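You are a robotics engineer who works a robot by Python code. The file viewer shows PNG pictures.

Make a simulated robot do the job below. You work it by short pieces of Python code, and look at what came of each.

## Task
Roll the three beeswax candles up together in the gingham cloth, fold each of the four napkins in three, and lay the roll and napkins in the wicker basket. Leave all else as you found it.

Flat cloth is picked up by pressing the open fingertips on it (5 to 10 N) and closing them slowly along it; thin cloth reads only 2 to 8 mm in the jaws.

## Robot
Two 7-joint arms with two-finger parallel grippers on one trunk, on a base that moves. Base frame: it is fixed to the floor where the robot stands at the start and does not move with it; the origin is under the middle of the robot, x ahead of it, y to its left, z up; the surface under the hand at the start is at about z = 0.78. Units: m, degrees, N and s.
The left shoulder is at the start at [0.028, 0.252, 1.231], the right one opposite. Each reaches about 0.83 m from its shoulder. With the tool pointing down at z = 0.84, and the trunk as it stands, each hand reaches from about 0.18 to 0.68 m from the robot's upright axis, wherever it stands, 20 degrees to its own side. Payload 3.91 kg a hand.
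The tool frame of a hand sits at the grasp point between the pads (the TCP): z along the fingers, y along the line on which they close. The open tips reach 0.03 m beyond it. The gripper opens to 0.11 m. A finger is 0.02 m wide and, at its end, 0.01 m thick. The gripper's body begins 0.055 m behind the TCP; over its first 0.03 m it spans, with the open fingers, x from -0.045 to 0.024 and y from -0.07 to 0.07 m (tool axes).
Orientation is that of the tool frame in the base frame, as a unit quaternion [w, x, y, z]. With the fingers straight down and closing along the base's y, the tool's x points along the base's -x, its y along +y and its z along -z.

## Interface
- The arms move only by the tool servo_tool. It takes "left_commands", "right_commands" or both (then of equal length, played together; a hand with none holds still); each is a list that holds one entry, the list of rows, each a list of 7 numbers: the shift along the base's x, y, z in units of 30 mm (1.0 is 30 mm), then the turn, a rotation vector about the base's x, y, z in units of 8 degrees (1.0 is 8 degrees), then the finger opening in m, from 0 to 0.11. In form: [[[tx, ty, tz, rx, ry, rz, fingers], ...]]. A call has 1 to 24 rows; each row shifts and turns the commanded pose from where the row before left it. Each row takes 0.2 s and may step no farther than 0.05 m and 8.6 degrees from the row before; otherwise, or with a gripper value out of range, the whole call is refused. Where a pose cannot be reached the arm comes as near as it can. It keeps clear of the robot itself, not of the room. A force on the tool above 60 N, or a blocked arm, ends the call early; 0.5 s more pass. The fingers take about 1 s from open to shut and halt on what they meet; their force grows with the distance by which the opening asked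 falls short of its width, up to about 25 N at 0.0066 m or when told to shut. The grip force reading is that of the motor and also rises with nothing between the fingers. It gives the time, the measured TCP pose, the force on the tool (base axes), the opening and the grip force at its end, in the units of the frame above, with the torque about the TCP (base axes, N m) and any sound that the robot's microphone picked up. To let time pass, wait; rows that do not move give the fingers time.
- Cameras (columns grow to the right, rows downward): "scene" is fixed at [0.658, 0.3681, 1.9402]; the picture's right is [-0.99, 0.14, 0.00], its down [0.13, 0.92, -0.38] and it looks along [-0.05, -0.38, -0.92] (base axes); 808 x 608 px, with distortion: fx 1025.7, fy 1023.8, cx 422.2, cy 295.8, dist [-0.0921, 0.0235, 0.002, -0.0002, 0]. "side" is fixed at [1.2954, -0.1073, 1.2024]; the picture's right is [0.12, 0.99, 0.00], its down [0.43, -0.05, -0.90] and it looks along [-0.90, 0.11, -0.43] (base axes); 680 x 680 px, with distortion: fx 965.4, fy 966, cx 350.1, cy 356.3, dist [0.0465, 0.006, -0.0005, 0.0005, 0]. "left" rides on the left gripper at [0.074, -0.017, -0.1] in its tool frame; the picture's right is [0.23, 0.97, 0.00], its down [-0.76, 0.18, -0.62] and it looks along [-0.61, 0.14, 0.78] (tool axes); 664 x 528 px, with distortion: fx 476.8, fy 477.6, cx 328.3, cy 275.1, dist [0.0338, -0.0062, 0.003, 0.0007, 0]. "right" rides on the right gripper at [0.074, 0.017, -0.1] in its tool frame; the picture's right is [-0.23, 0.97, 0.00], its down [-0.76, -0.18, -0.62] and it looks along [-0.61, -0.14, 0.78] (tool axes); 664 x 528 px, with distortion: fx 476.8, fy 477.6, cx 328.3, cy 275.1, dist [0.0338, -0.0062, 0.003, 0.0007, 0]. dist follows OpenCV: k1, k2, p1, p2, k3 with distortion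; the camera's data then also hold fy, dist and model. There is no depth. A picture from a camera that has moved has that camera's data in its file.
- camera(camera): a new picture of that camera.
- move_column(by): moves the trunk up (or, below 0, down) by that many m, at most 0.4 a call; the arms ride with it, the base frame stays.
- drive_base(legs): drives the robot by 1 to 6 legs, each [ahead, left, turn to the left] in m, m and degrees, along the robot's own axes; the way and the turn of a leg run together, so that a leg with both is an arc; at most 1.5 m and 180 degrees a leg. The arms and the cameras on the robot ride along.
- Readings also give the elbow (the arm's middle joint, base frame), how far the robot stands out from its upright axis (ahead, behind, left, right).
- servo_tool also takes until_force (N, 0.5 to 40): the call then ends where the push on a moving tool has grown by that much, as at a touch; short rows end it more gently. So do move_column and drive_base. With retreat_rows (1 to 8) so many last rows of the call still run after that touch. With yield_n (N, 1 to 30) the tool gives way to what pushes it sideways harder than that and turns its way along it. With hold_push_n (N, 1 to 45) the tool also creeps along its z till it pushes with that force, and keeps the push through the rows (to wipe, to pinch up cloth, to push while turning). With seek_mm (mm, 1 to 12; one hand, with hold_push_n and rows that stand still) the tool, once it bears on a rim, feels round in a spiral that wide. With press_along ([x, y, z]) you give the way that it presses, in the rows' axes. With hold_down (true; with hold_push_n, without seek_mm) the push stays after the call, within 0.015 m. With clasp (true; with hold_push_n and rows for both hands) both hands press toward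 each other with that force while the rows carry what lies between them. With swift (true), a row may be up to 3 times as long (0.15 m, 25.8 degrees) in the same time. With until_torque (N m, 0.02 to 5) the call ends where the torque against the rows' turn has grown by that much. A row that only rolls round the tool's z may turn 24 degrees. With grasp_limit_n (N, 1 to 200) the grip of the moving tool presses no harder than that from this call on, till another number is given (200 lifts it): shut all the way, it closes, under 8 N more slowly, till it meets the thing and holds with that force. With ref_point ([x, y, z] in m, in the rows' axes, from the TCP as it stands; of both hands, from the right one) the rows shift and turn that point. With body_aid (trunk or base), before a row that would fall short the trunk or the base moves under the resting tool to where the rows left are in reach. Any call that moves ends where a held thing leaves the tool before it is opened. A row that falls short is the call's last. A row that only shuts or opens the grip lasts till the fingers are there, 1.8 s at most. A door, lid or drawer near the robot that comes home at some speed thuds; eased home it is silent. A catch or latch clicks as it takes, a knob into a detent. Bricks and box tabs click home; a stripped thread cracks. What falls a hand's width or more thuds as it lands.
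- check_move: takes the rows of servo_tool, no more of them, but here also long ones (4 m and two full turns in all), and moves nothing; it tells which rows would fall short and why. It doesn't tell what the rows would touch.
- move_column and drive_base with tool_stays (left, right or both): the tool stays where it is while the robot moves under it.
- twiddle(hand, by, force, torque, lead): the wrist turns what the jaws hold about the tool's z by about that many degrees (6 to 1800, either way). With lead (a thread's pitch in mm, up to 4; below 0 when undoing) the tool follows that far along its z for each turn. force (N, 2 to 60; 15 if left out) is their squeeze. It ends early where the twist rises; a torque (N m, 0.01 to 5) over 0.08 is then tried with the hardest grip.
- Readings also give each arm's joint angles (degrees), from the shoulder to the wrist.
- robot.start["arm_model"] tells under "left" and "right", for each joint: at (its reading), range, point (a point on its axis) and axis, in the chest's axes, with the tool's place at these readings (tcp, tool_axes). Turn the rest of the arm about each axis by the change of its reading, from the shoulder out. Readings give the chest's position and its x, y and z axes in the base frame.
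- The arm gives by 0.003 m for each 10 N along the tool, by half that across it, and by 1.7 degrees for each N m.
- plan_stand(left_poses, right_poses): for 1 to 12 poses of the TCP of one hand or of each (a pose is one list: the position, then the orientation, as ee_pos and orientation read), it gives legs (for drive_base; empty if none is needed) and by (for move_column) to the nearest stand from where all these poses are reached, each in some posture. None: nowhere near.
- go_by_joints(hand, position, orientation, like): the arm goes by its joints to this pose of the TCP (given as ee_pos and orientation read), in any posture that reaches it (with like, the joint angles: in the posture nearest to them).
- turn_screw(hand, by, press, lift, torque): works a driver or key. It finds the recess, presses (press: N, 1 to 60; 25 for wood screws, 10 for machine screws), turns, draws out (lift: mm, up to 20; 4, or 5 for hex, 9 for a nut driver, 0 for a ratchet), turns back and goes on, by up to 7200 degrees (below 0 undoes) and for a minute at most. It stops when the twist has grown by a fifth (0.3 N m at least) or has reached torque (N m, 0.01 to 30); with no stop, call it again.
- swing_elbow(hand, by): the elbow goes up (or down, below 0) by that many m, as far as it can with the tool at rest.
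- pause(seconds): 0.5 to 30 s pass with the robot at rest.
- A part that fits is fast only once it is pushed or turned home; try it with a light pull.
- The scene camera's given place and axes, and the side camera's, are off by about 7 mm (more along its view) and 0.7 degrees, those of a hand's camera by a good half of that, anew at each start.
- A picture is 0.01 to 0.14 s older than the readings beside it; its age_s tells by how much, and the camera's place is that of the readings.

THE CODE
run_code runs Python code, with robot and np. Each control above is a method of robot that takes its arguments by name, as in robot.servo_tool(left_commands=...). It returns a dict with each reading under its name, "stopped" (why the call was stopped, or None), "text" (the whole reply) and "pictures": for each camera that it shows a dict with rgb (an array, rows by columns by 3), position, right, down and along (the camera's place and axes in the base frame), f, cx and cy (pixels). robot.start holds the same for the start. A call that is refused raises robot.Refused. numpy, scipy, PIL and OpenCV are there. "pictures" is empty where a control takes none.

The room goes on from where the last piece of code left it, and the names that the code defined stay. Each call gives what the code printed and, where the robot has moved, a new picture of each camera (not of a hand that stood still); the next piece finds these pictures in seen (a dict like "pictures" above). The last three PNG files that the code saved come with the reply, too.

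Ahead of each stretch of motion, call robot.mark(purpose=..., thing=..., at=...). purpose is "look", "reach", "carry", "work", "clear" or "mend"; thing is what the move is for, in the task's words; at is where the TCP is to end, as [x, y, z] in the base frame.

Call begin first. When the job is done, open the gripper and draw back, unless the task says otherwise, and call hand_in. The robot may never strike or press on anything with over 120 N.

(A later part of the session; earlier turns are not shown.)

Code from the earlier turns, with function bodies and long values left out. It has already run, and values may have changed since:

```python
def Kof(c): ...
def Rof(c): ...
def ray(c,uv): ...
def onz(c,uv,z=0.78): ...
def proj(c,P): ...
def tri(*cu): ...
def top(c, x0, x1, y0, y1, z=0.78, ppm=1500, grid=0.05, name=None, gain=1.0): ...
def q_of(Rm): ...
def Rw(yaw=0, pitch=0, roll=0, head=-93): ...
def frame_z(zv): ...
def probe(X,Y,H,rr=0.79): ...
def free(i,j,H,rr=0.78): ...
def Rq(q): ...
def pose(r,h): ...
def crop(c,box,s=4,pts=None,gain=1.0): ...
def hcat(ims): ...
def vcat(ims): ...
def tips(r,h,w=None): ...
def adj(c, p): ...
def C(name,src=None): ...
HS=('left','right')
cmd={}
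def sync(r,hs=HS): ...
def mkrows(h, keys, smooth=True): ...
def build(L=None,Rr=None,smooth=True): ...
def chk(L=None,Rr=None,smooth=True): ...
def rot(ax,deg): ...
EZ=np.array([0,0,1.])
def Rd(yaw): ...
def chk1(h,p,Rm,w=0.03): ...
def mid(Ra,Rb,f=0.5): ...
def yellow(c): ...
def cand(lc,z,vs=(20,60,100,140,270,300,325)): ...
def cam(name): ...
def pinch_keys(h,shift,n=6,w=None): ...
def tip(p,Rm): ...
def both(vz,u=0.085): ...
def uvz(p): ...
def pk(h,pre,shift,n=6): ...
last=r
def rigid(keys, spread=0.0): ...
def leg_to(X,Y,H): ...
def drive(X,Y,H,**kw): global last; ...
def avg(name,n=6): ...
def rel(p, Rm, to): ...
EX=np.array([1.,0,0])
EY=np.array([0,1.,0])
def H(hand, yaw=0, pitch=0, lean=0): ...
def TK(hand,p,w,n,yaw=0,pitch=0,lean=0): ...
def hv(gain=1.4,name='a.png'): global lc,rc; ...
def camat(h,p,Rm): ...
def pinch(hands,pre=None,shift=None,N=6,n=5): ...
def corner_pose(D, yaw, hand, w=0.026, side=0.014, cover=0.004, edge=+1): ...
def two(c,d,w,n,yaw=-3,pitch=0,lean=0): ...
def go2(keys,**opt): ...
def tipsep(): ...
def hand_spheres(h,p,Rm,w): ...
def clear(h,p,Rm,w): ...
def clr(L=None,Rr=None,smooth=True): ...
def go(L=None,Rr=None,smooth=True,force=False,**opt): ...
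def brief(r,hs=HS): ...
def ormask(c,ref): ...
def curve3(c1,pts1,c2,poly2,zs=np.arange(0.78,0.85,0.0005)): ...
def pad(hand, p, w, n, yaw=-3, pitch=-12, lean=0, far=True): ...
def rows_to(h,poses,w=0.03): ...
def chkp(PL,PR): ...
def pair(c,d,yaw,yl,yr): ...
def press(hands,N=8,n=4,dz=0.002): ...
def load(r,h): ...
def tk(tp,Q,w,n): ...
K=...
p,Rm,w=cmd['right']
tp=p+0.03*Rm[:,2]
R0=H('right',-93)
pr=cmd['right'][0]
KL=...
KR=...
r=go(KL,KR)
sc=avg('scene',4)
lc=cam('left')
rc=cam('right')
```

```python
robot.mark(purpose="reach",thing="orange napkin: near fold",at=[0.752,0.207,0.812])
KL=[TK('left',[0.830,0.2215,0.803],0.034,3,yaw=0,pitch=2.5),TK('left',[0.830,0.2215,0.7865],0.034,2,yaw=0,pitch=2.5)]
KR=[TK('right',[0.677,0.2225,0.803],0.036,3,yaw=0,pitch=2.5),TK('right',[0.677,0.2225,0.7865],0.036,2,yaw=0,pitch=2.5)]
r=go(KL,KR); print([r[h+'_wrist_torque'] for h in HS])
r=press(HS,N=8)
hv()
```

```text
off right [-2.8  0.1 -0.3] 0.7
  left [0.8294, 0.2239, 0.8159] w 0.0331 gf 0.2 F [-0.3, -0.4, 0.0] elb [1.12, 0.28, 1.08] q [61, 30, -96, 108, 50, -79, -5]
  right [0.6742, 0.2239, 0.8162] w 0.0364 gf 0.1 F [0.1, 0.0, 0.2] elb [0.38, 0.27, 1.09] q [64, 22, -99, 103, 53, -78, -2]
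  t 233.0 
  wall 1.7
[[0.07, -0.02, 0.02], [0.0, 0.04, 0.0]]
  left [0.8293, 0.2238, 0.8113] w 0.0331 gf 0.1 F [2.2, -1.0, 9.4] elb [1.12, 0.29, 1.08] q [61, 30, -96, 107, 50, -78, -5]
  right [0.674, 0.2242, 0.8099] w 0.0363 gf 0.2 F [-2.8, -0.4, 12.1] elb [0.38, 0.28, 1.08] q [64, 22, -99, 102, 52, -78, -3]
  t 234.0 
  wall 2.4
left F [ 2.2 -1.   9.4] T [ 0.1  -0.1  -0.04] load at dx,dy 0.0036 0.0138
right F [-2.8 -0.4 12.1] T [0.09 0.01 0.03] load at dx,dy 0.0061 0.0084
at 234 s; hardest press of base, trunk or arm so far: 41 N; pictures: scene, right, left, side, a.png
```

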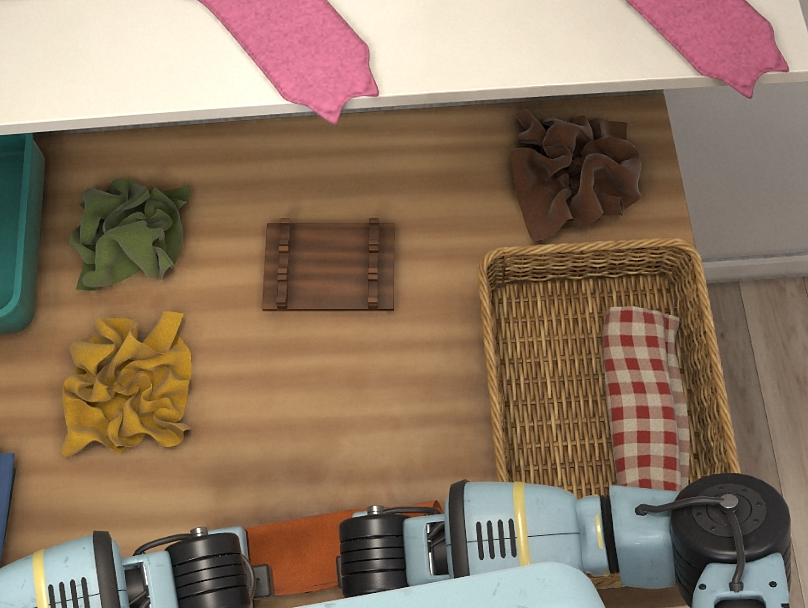

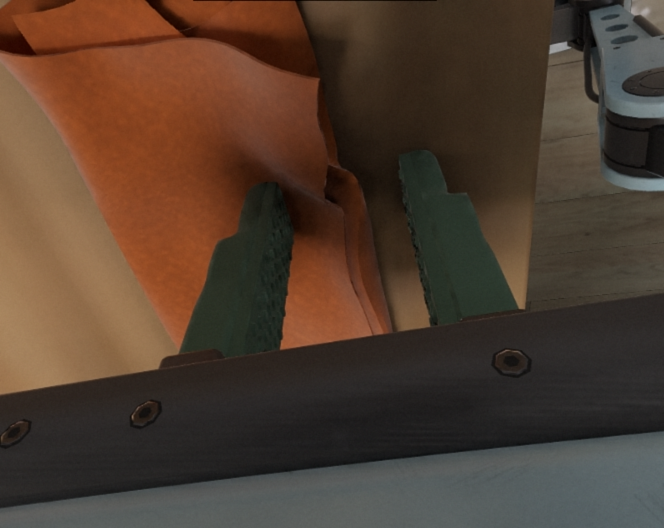

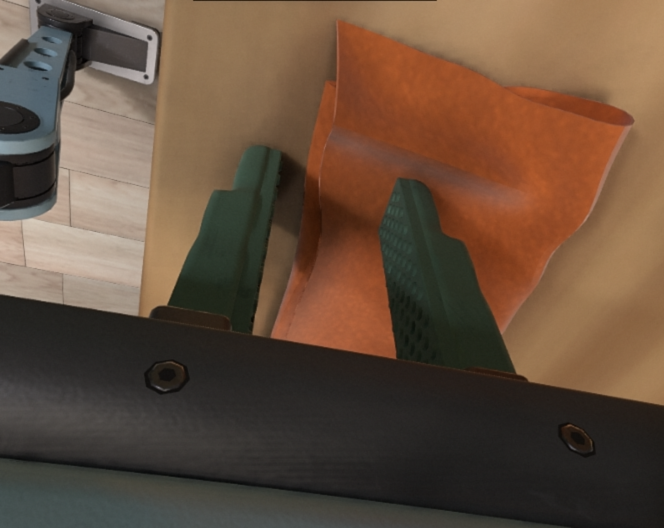

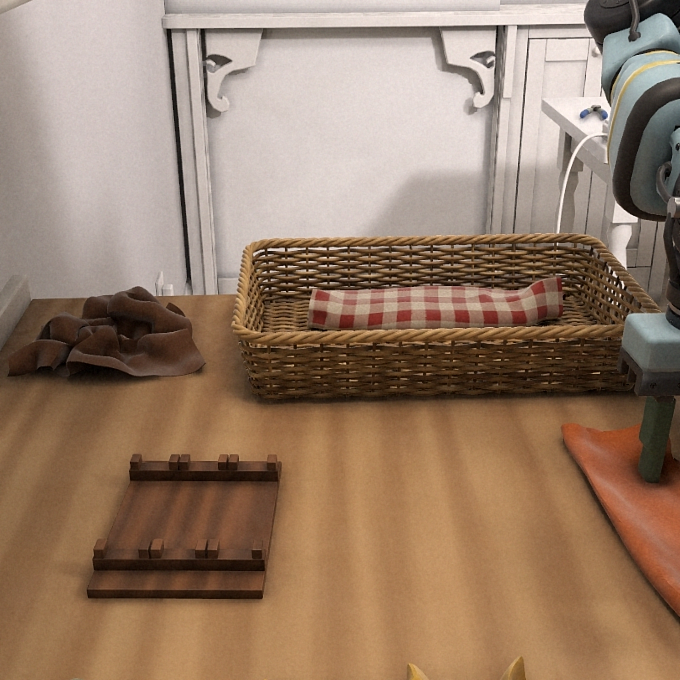

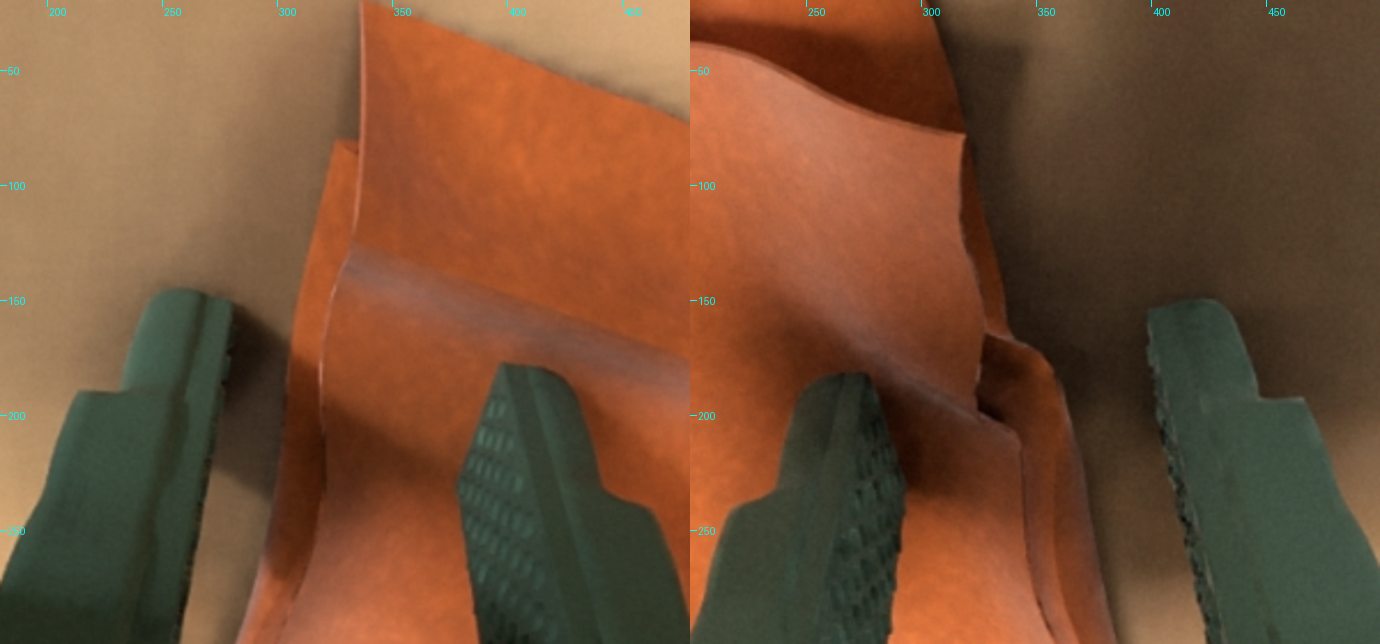

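```python
K={}
for h,s in (('left',-0.0155),('right',-0.017)):
    p,Rm,w=cmd[h]; K[h]=[(p+[0,s*0.8,0],None,0.008,6),(p+[0,s,0],None,0.0,1),(None,None,0.0,2)]
r=go(K['left'],K['right'],smooth=False,hold_push_n=9,press_along=[0,0,-1])
for h in HS: cmd[h][0]=cmd[h][0]-0.0003*r[h+'_contact_force'][2]*EZ; print(load(r,h))
hv()
```

```text
left [0.8289, 0.2083, 0.8119] w 0.0025 gf 25.0 F [-1.1, 0.4, 6.2] elb [1.12, 0.28, 1.08] q [62, 29, -95, 105, 51, -78, -7]
  right [0.6756, 0.208, 0.8106] w 0.0039 gf 7.4 F [0.1, 1.5, 8.1] elb [0.39, 0.27, 1.09] q [65, 21, -99, 99, 54, -77, -5]
  t 236.2 
  wall 7.9
(array([-1.1,  0.4,  6.2]), array([ 0.02, -0.07,  0.02]), np.float64(0.0166), np.float64(0.0013))
(array([0.1, 1.5, 8.1]), array([-0.01, -0.05,  0.02]), np.float64(0.0058), np.float64(-0.0068))
at 236 s; hardest press of base, trunk or arm so far: 41 N; pictures: scene, right, left, side, a.png
```

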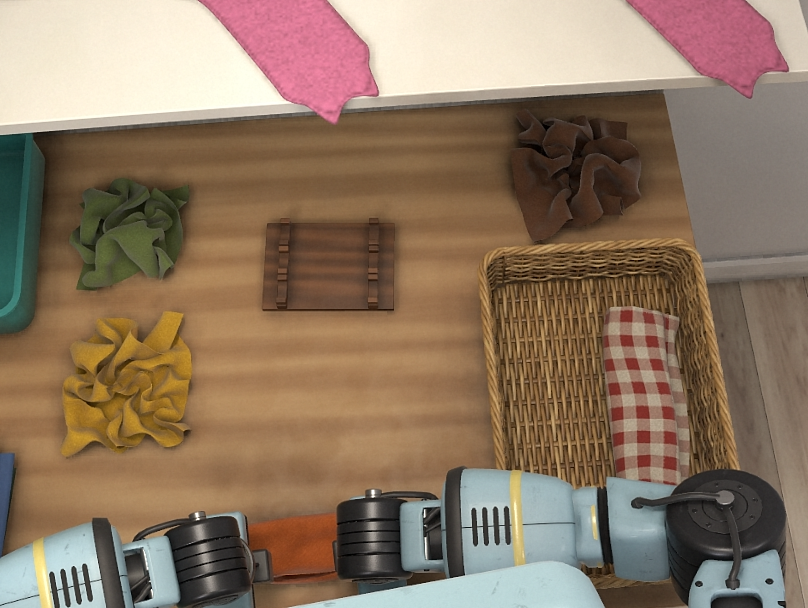

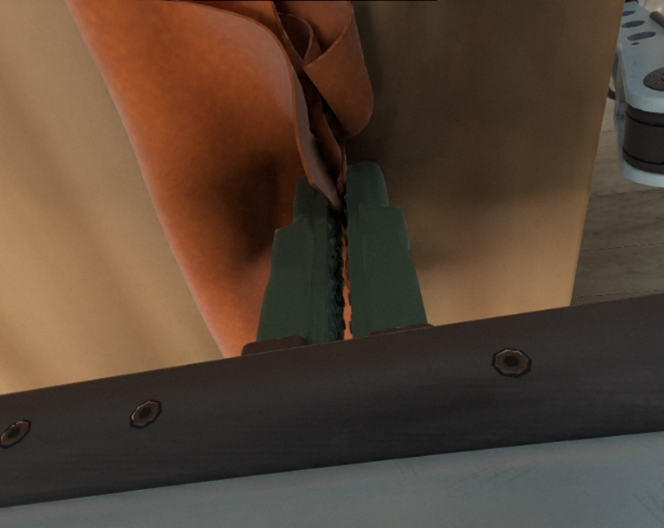

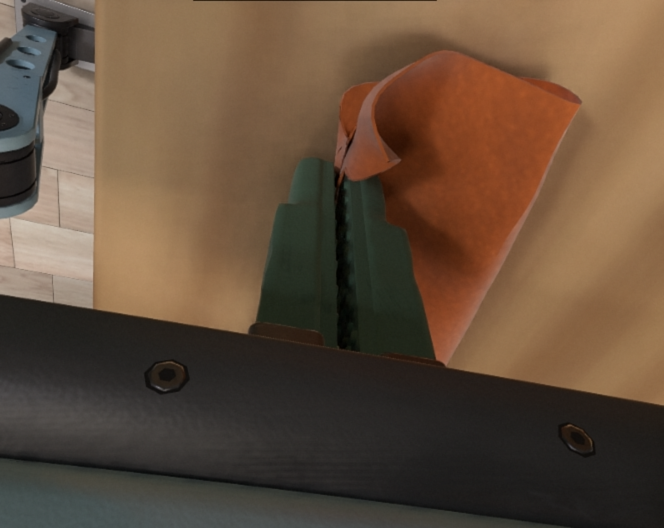

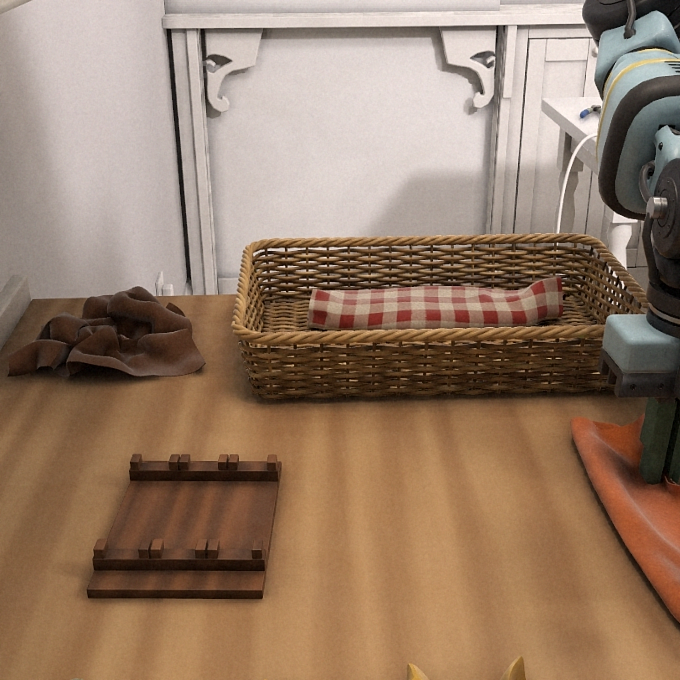

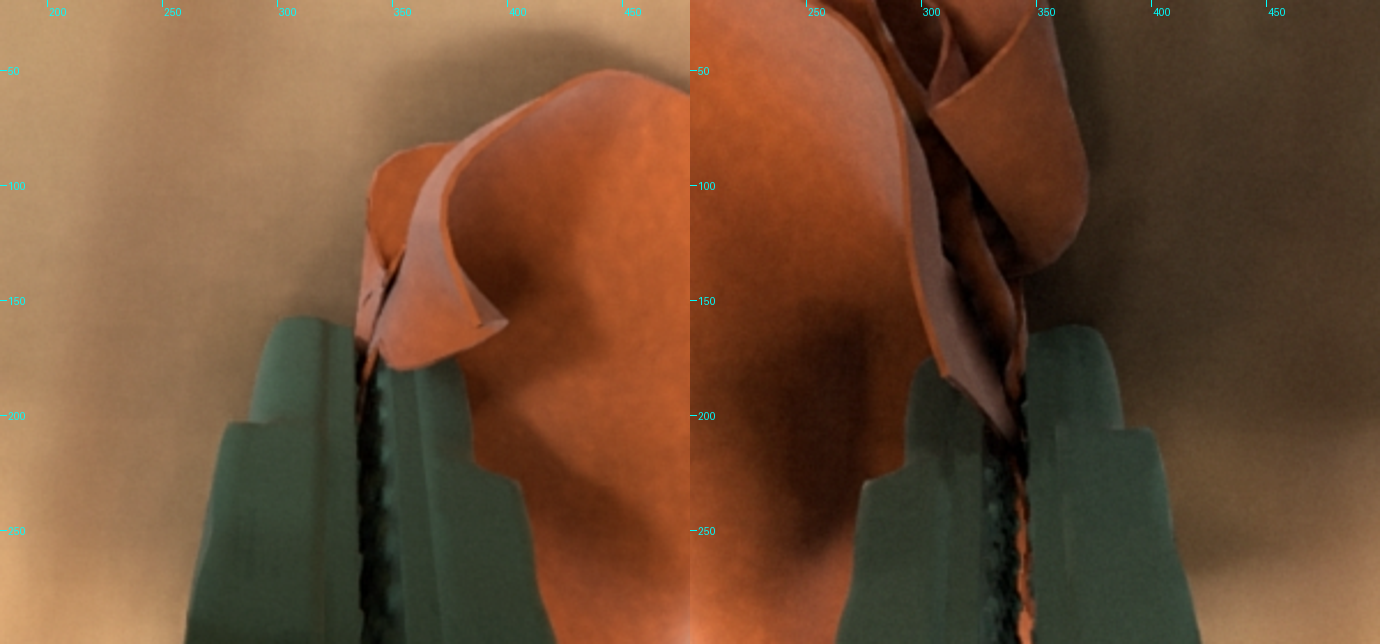

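```python
robot.mark(purpose="carry",thing="orange napkin",at=[0.765,0.15,0.93])
KL,KR=rigid([([0.753,0.196,0.835],0,3),([0.757,0.170,0.875],-3,2),([0.765,0.145,0.925],-8,3)])
r=go(KL,KR,smooth=False)
```

```text
left [0.8423, 0.1346, 0.9245] w 0.0025 gf 25.0 F [-0.7, -0.2, -0.3] elb [1.13, 0.25, 1.15] q [74, 32, -87, 105, 66, -85, -23]
  right [0.688, 0.1547, 0.9238] w 0.0026 gf 4.7 F [0.2, 0.0, -0.3] elb [0.39, 0.24, 1.14] q [74, 20, -88, 100, 65, -88, -2]
  t 238.3 
  wall 7.5
at 238 s; hardest press of base, trunk or arm so far: 41 N; pictures: scene, right, left, side
```

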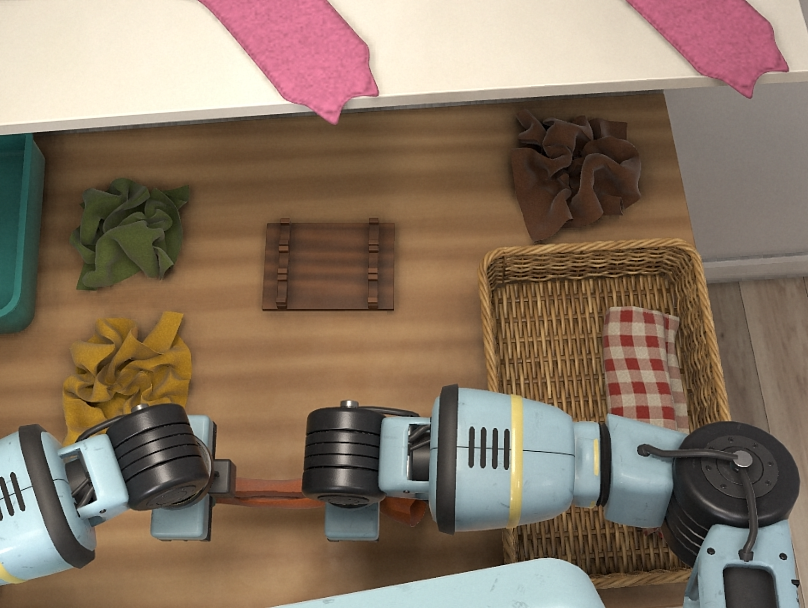

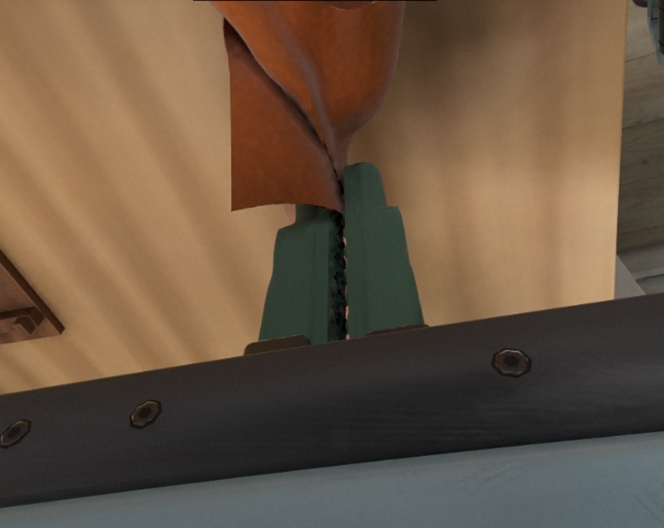

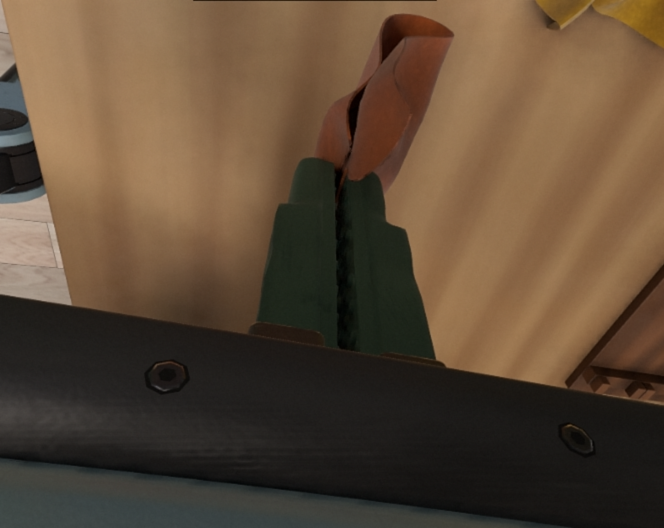

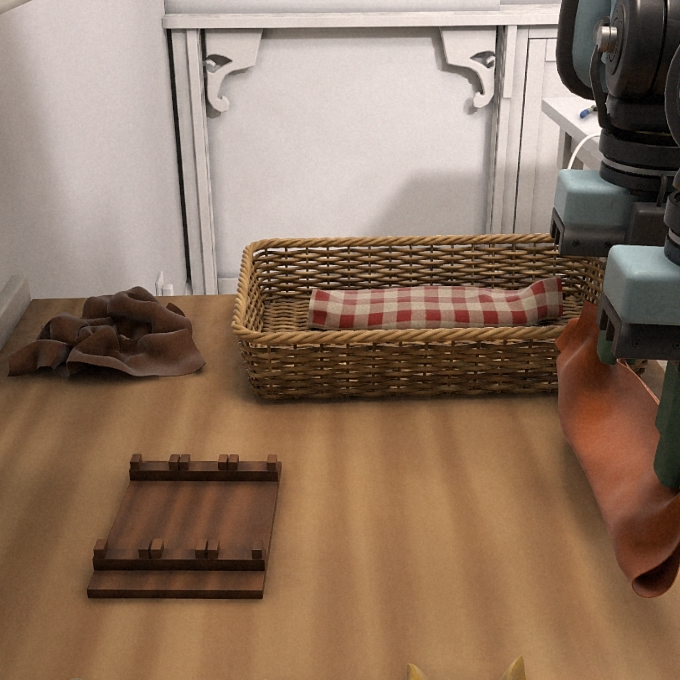

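```python
sd=C('side'); sc=C('scene')
def onx(c,uv,x):
    d=ray(c,uv)[0]; p=np.array(c['position']); return p+d*(x-p[0])/d[0]
print(onx(sd,(655,597),0.875),onx(sd,(560,410),0.63),onx(sd,(590,305),0.66))
top(sc,0.26,0.58,-0.14,0.29,z=0.79,ppm=2000,name='b.png',gain=1.2)
x0,y0,h0=last['robot x, y, heading']
pl,pr=cmd['left'][0],cmd['right'][0]; c0=(pl+pr)/2; a0=np.degrees(np.arctan2(*(pl-pr)[[1,0]])); print(c0,a0,np.linalg.norm(pl-pr))
def body(c,a):  # poses of both hands with the pair's centre at c and its line at yaw a
    Q=rot(EZ,a-a0); return [(np.array(c)+Q@(cmd[h][0]-c0),Q@cmd[h][1]) for h in HS]
for hd in (-130,-135,-140):
    to=(x0,y0,hd)
    A=body([0.775,0.11,0.975],-22)
    B=[rel(*q,to) for q in body([0.425,0.065,0.90],-94)]
    Cc=[rel(*q,to) for q in body([0.485,0.06,0.828],-94)]
    print(hd,chkp([A[0],B[0],Cc[0]],[A[1],B[1],Cc[1]]))
```

```text
[0.875      0.11885235 0.83733522] [0.63       0.14349551 0.82446831] [0.66       0.14646841 0.92870842]
[0.765 0.145 0.925] -7.8878753299951665 0.15331169850993098
-130 left hand would fall short: row 2 (row 2: the arm is stretched; short by 0.008 m and 1.0 degrees; another posture of the arm reaches the last pose; with body_aid the robot looks for a place from which the rows are in reach)
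-135 right hand would fall short: row 3 (row 3: the arm would meet the robot's body; short by 0.024 m and 0.0 degrees; the last pose is in reach with the trunk moved by -0.15 m; with body_aid the robot looks for a place from which the rows are in reach)
-140 right hand would fall short: row 2, 3 (row 2: the arm would meet the robot's body; short by 0.005 m and 1.0 degrees; the last pose is in reach with the trunk moved by -0.15 m; with body_aid the robot looks for a place from which the rows are in reach)
at 238 s; hardest press of base, trunk or arm so far: 41 N; pictures: scene, side, b.png
```

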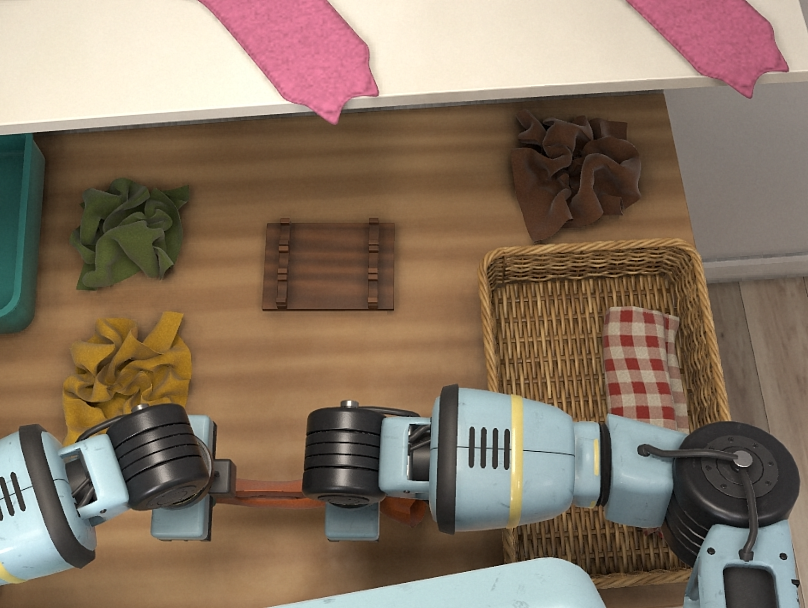

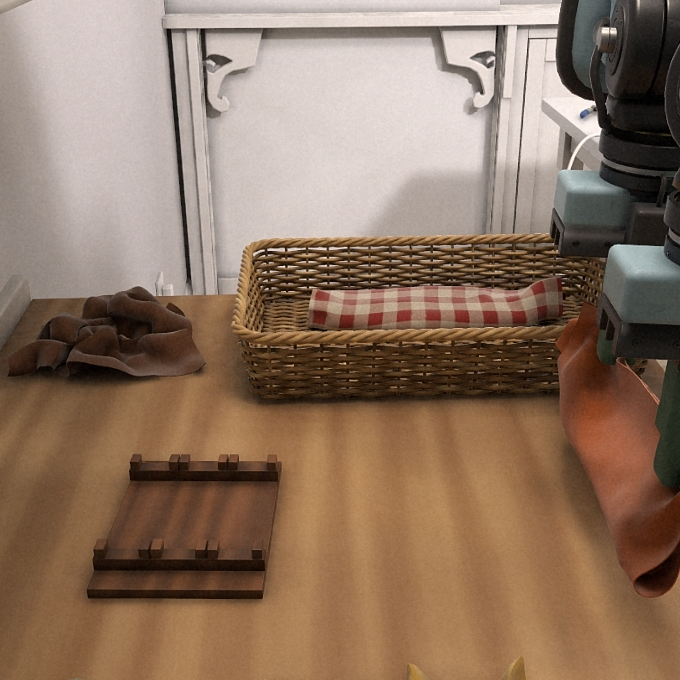

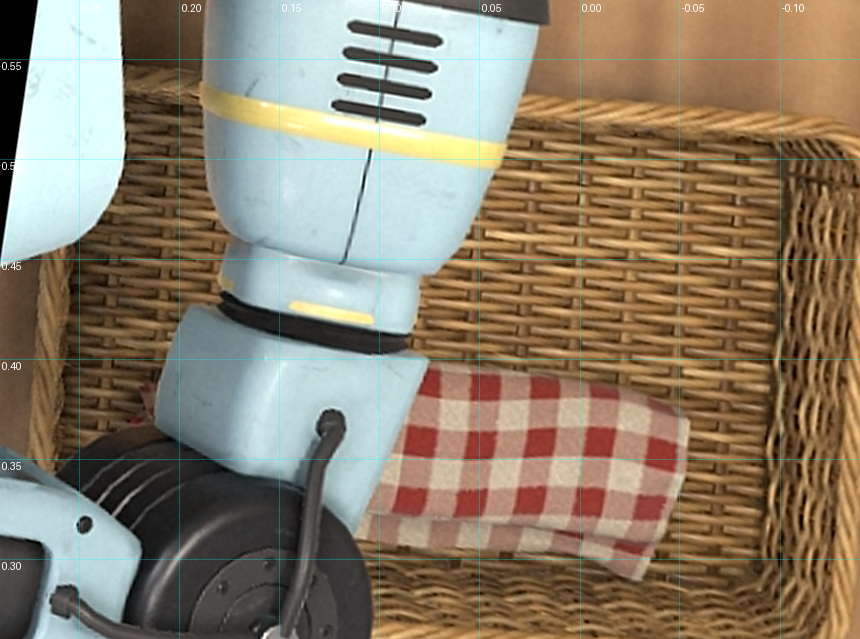

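```python
for to in ((0.71,0.54,-130),(0.70,0.54,-127),(0.69,0.535,-127),(0.68,0.54,-126),(0.70,0.53,-124),(0.67,0.54,-122),(0.66,0.54,-126)):
    A=body([0.775,0.11,0.98],-22)
    B=[rel(*q,to) for q in body([0.418,0.070,0.895],-94)]
    Cc=[rel(*q,to) for q in body([0.485,0.066,0.826],-94)]
    print(to,chkp([A[0],B[0],Cc[0]],[A[1],B[1],Cc[1]])[:150])
```

```text
(0.71, 0.54, -130) every row is in reach
(0.7, 0.54, -127) every row is in reach
(0.69, 0.535, -127) every row is in reach
(0.68, 0.54, -126) every row is in reach
(0.7, 0.53, -124) left hand would fall short: row 2 (row 2: the arm is stretched; short by 0.008 m and 2.0 degrees; another posture of the arm reaches the last pose; wi
(0.67, 0.54, -122) every row is in reach
(0.66, 0.54, -126) every row is in reach
at 238 s; hardest press of base, trunk or arm so far: 41 N; pictures: scene, side
```

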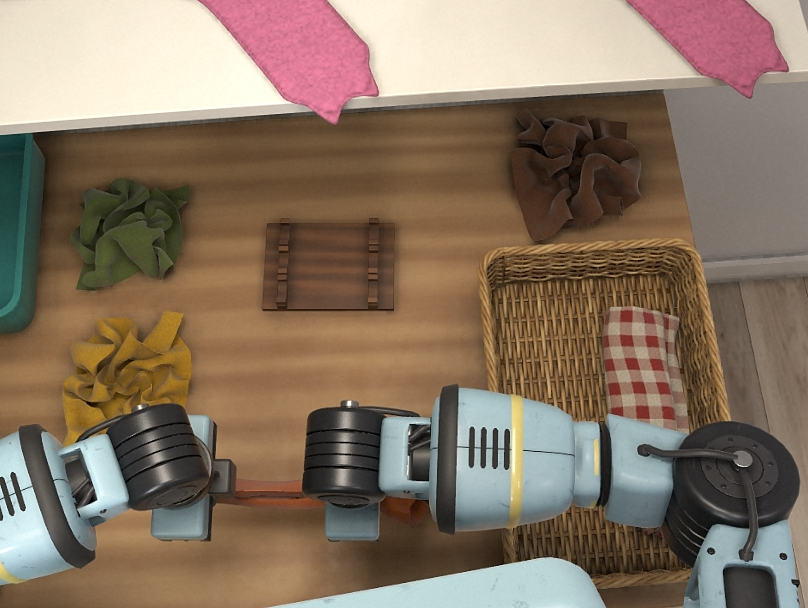

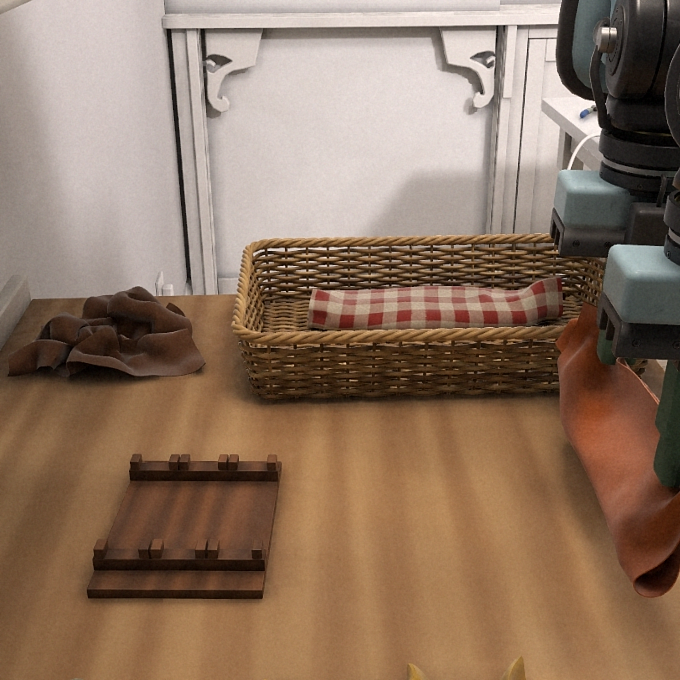

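```python
BS=(0.69,0.54,-126)
robot.mark(purpose="carry",thing="orange napkin",at=[0.47,0.068,0.83])
KL,KR=rigid([([0.775,0.095,0.982],-29,6)])
r=go(KL,KR,smooth=False)
r=drive(*BS)
```

```text
left [0.8366, 0.0492, 0.9817] w 0.0024 gf 24.9 F [-0.7, -0.1, -0.1] elb [1.1, 0.23, 1.19] q [83, 26, -86, 88, 76, -85, -65]
  right [0.7124, 0.1405, 0.9797] w 0.0026 gf 4.8 F [0.1, -0.3, -0.1] elb [0.42, 0.23, 1.15] q [77, 14, -82, 97, 69, -96, 27]
  t 240.1 
  wall 5.3
  left [0.4991, 0.0796, 0.9817] w 0.0024 gf 25.1 F [-0.4, -0.2, -0.1] elb [0.82, 0.07, 1.19] q [83, 26, -86, 88, 76, -85, -64]
  right [0.4489, 0.2254, 0.98] w 0.0026 gf 4.6 F [0.2, 0.1, 0.3] elb [0.26, 0.46, 1.15] q [77, 14, -82, 97, 69, -96, 27]
  t 242.3 
  base [0.6911, 0.5409, -125.6] wall 8.2
at 242 s; hardest press of base, trunk or arm so far: 41 N; pictures: scene, right, left, side
```

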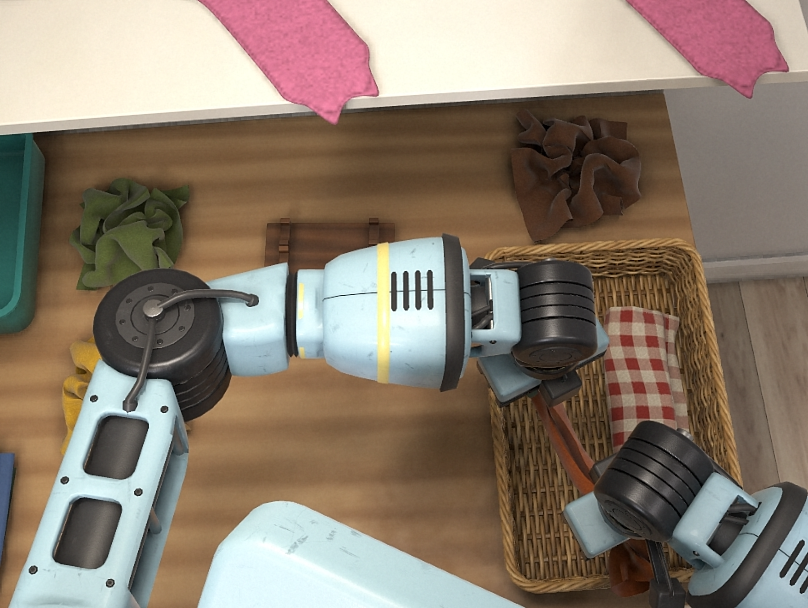

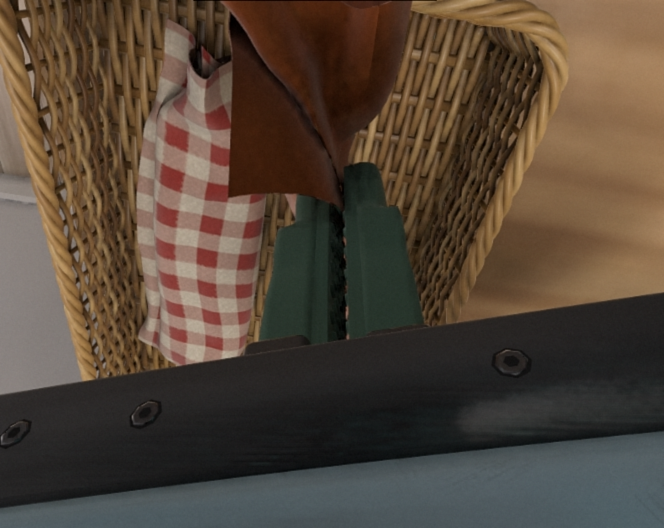

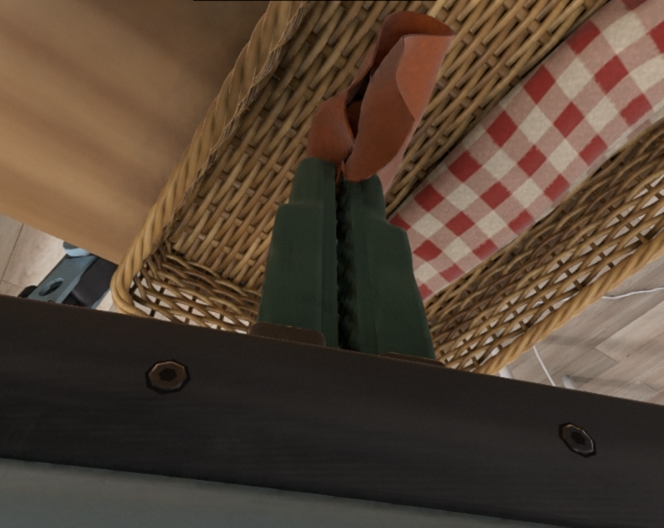

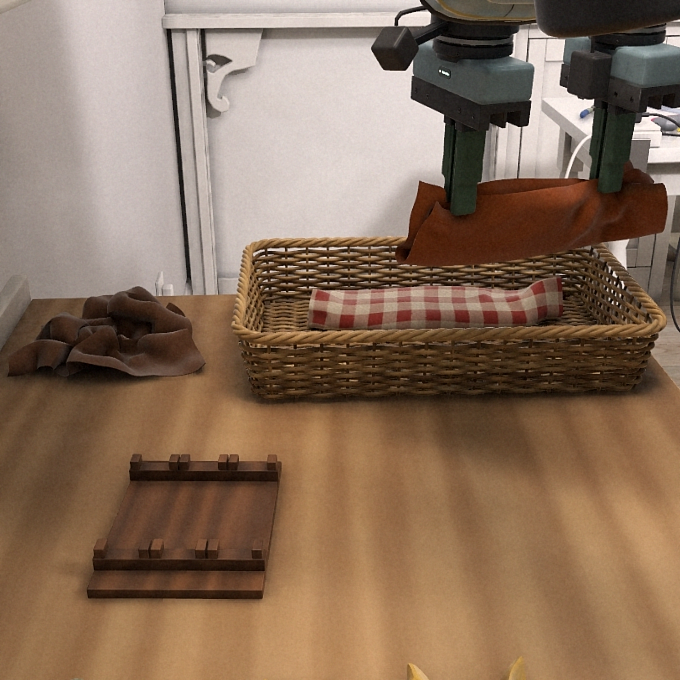

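```python
pl,pr=cmd['left'][0],cmd['right'][0]; c0=(pl+pr)/2; a0=np.degrees(np.arctan2(*(pl-pr)[[1,0]])); da=-94-a0; print(c0,a0,da)
KL,KR=rigid([([0.432,0.082,0.955],da*0.85,4),([0.423,0.069,0.905],da,3),([0.425,0.069,0.876],da,2),([0.444,0.068,0.862],da,2),([0.461,0.067,0.845],da,2),([0.468,0.066,0.829],da,2)])
print(clr(KL,KR,False))
r=go(KL,KR,smooth=False)
```

```text
[0.474   0.1525  0.98085] -71.00104203351499 -22.99895796648501
{'left': [0.018, 0.051, 0.1], 'right': [0.017, 0.196, 0.099]}
  off left [-0.7 -0.7  2.4] 0.3
  left [0.4619, -0.0116, 0.8322] w 0.0023 gf 25.0 F [-0.6, 0.0, 0.1] elb [0.72, 0.14, 1.13] q [73, 6, -85, 33, 76, -69, -121]
  right [0.4726, 0.1425, 0.8295] w 0.0026 gf 5.3 F [-0.1, -0.3, 0.3] elb [0.37, 0.42, 1.09] q [66, -6, -85, 54, 58, -80, 31]
  t 245.9 
  wall 18.3
at 246 s; hardest press of base, trunk or arm so far: 41 N; pictures: scene, right, left, side
```

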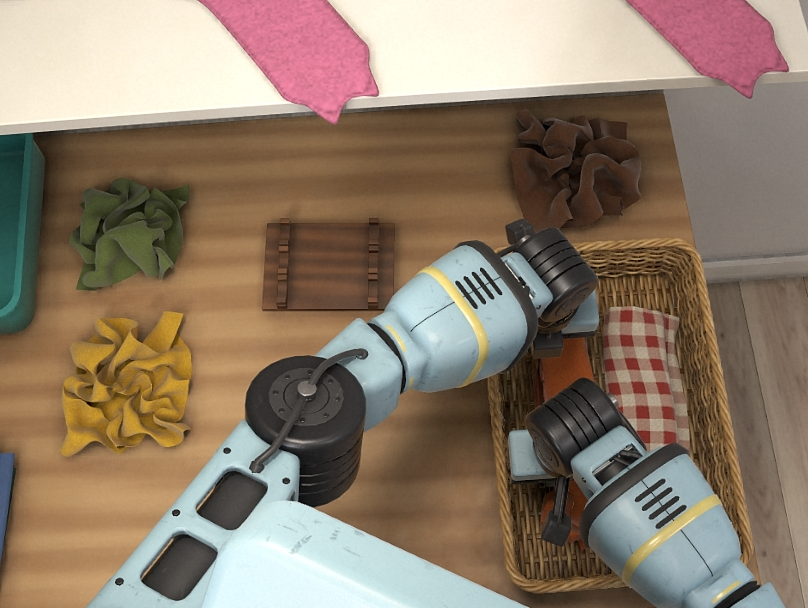

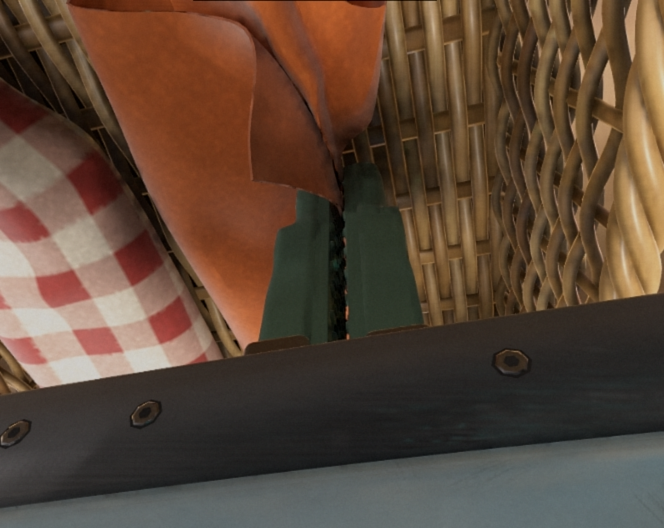

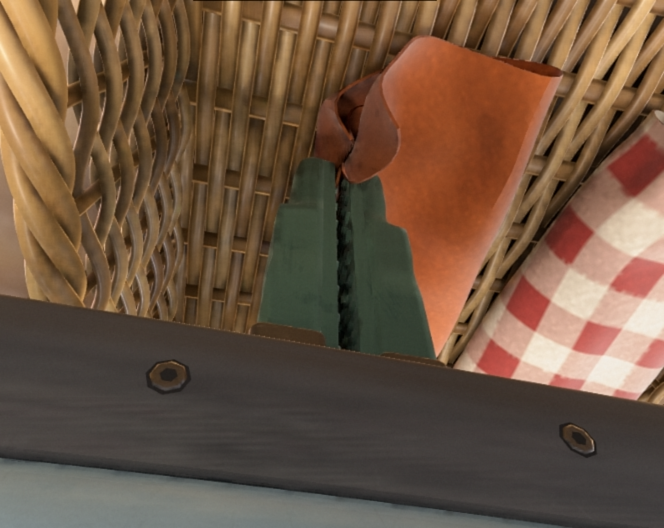

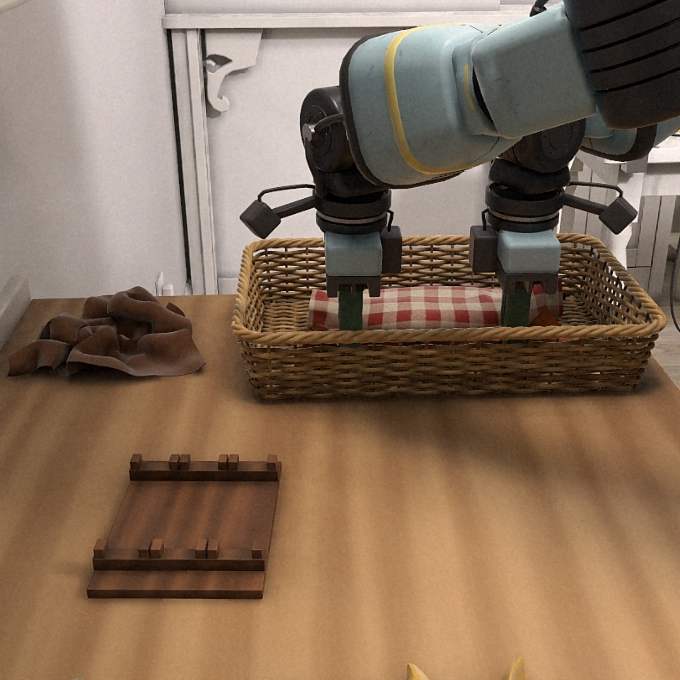

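```python
robot.mark(purpose="clear",thing="orange napkin",at=[0.51,0.075,0.925])
e=rot(EZ,-4)@EX; K={}
for h in HS:
    p,Rm,w=cmd[h]; K[h]=[(p+e*0.010+[0,0,0.001],None,0.022,2),(p+e*0.021+[0,0,0.010],None,0.022,2),(p+e*0.026+[0,0,0.040],None,0.022,2),(p+e*0.036+[0,0.012,0.098],None,0.026,3)]
print(clr(K['left'],K['right']))
r=go(K['left'],K['right'])
```

```text
{'left': [0.0, 0.061, 0.101], 'right': [-0.0, 0.204, 0.099]}
Traceback (most recent call last):
  File "code101", line 6, in <module>
    r=go(K['left'],K['right'])
  File "code69", line 32, in go
    if min(min(v) for v in c.values())<0.003 and not force: raise RuntimeError('clearance basket/shelf/table '+str(c))
                                                            ^^^^^^^^^^^^^^^^^^^^^^^^^^^^^^^^^^^^^^^^^^^^^^^^^^^^^^^^^^
RuntimeError: clearance basket/shelf/table {'left': [0.0, 0.061, 0.101], 'right': [-0.0, 0.204, 0.099]}
at 246 s; hardest press of base, trunk or arm so far: 41 N; pictures: scene, side
```

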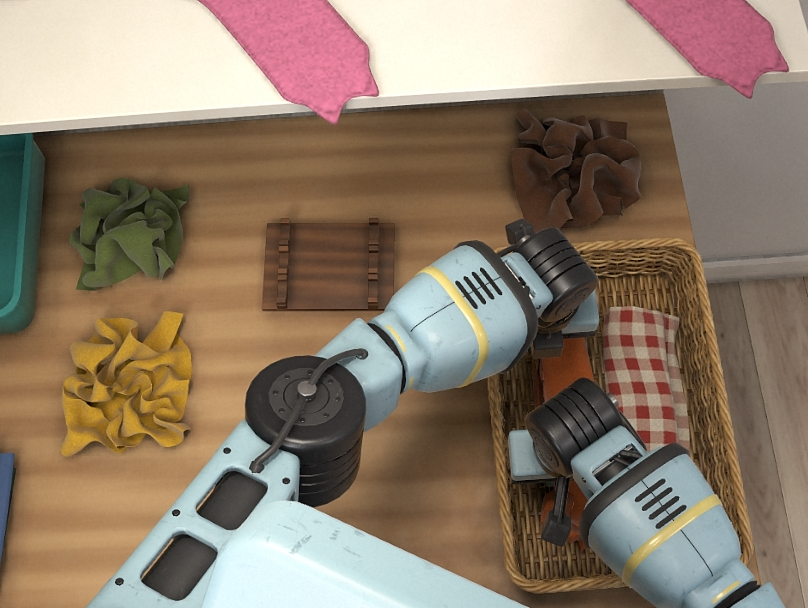

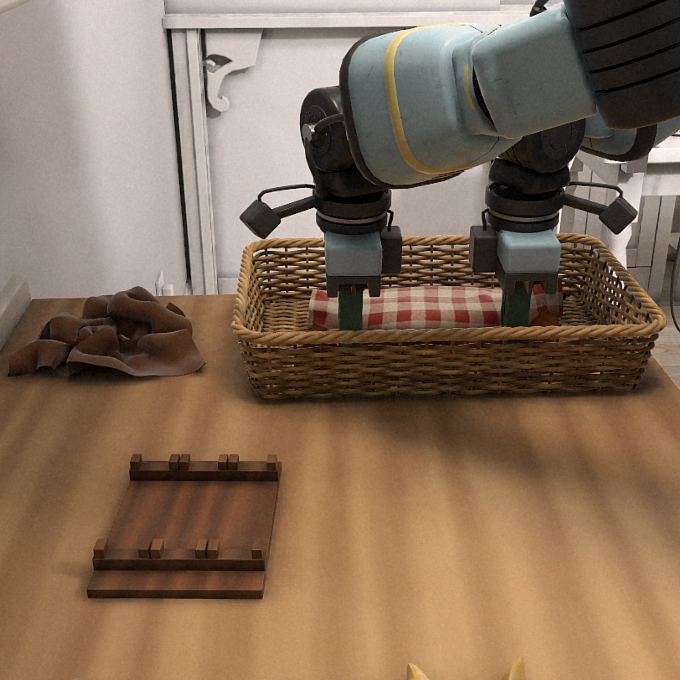

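```python
K={}
for h in HS:
    p,Rm,w=cmd[h]; K[h]=[(p+e*0.009+[0,0,0.001],None,0.020,2),(p+e*0.018+[0,0,0.010],None,0.020,2),(p+e*0.023+[0,0,0.040],None,0.020,2),(p+e*0.030+[0,0.010,0.098],None,0.024,3)]
print(clr(K['left'],K['right']))
r=go(K['left'],K['right'])
lc=cam('left'); rc=cam('right')
hcat([top(lc,0.36,0.56,-0.1,0.26,z=0.795,ppm=2000,grid=0.025,gain=1.4).rotate(90,expand=True),top(rc,0.36,0.56,-0.1,0.26,z=0.795,ppm=2000,grid=0.025,gain=1.4).rotate(90,expand=True)]).save('b.png')
```

```text
{'left': [0.004, 0.059, 0.101], 'right': [0.004, 0.202, 0.099]}
  left [0.4917, -0.004, 0.9284] w 0.0235 gf 0.0 F [-0.6, -0.1, -0.2] elb [0.79, 0.09, 1.17] q [79, 22, -85, 64, 76, -79, -107]
  right [0.5033, 0.1509, 0.9277] w 0.0226 gf 0.0 F [0.0, -0.1, 0.1] elb [0.35, 0.41, 1.13] q [72, -3, -82, 71, 62, -92, 42]
  t 249.0 
  wall 6.8
at 249 s; hardest press of base, trunk or arm so far: 41 N; pictures: scene, right, left, side, b.png
```

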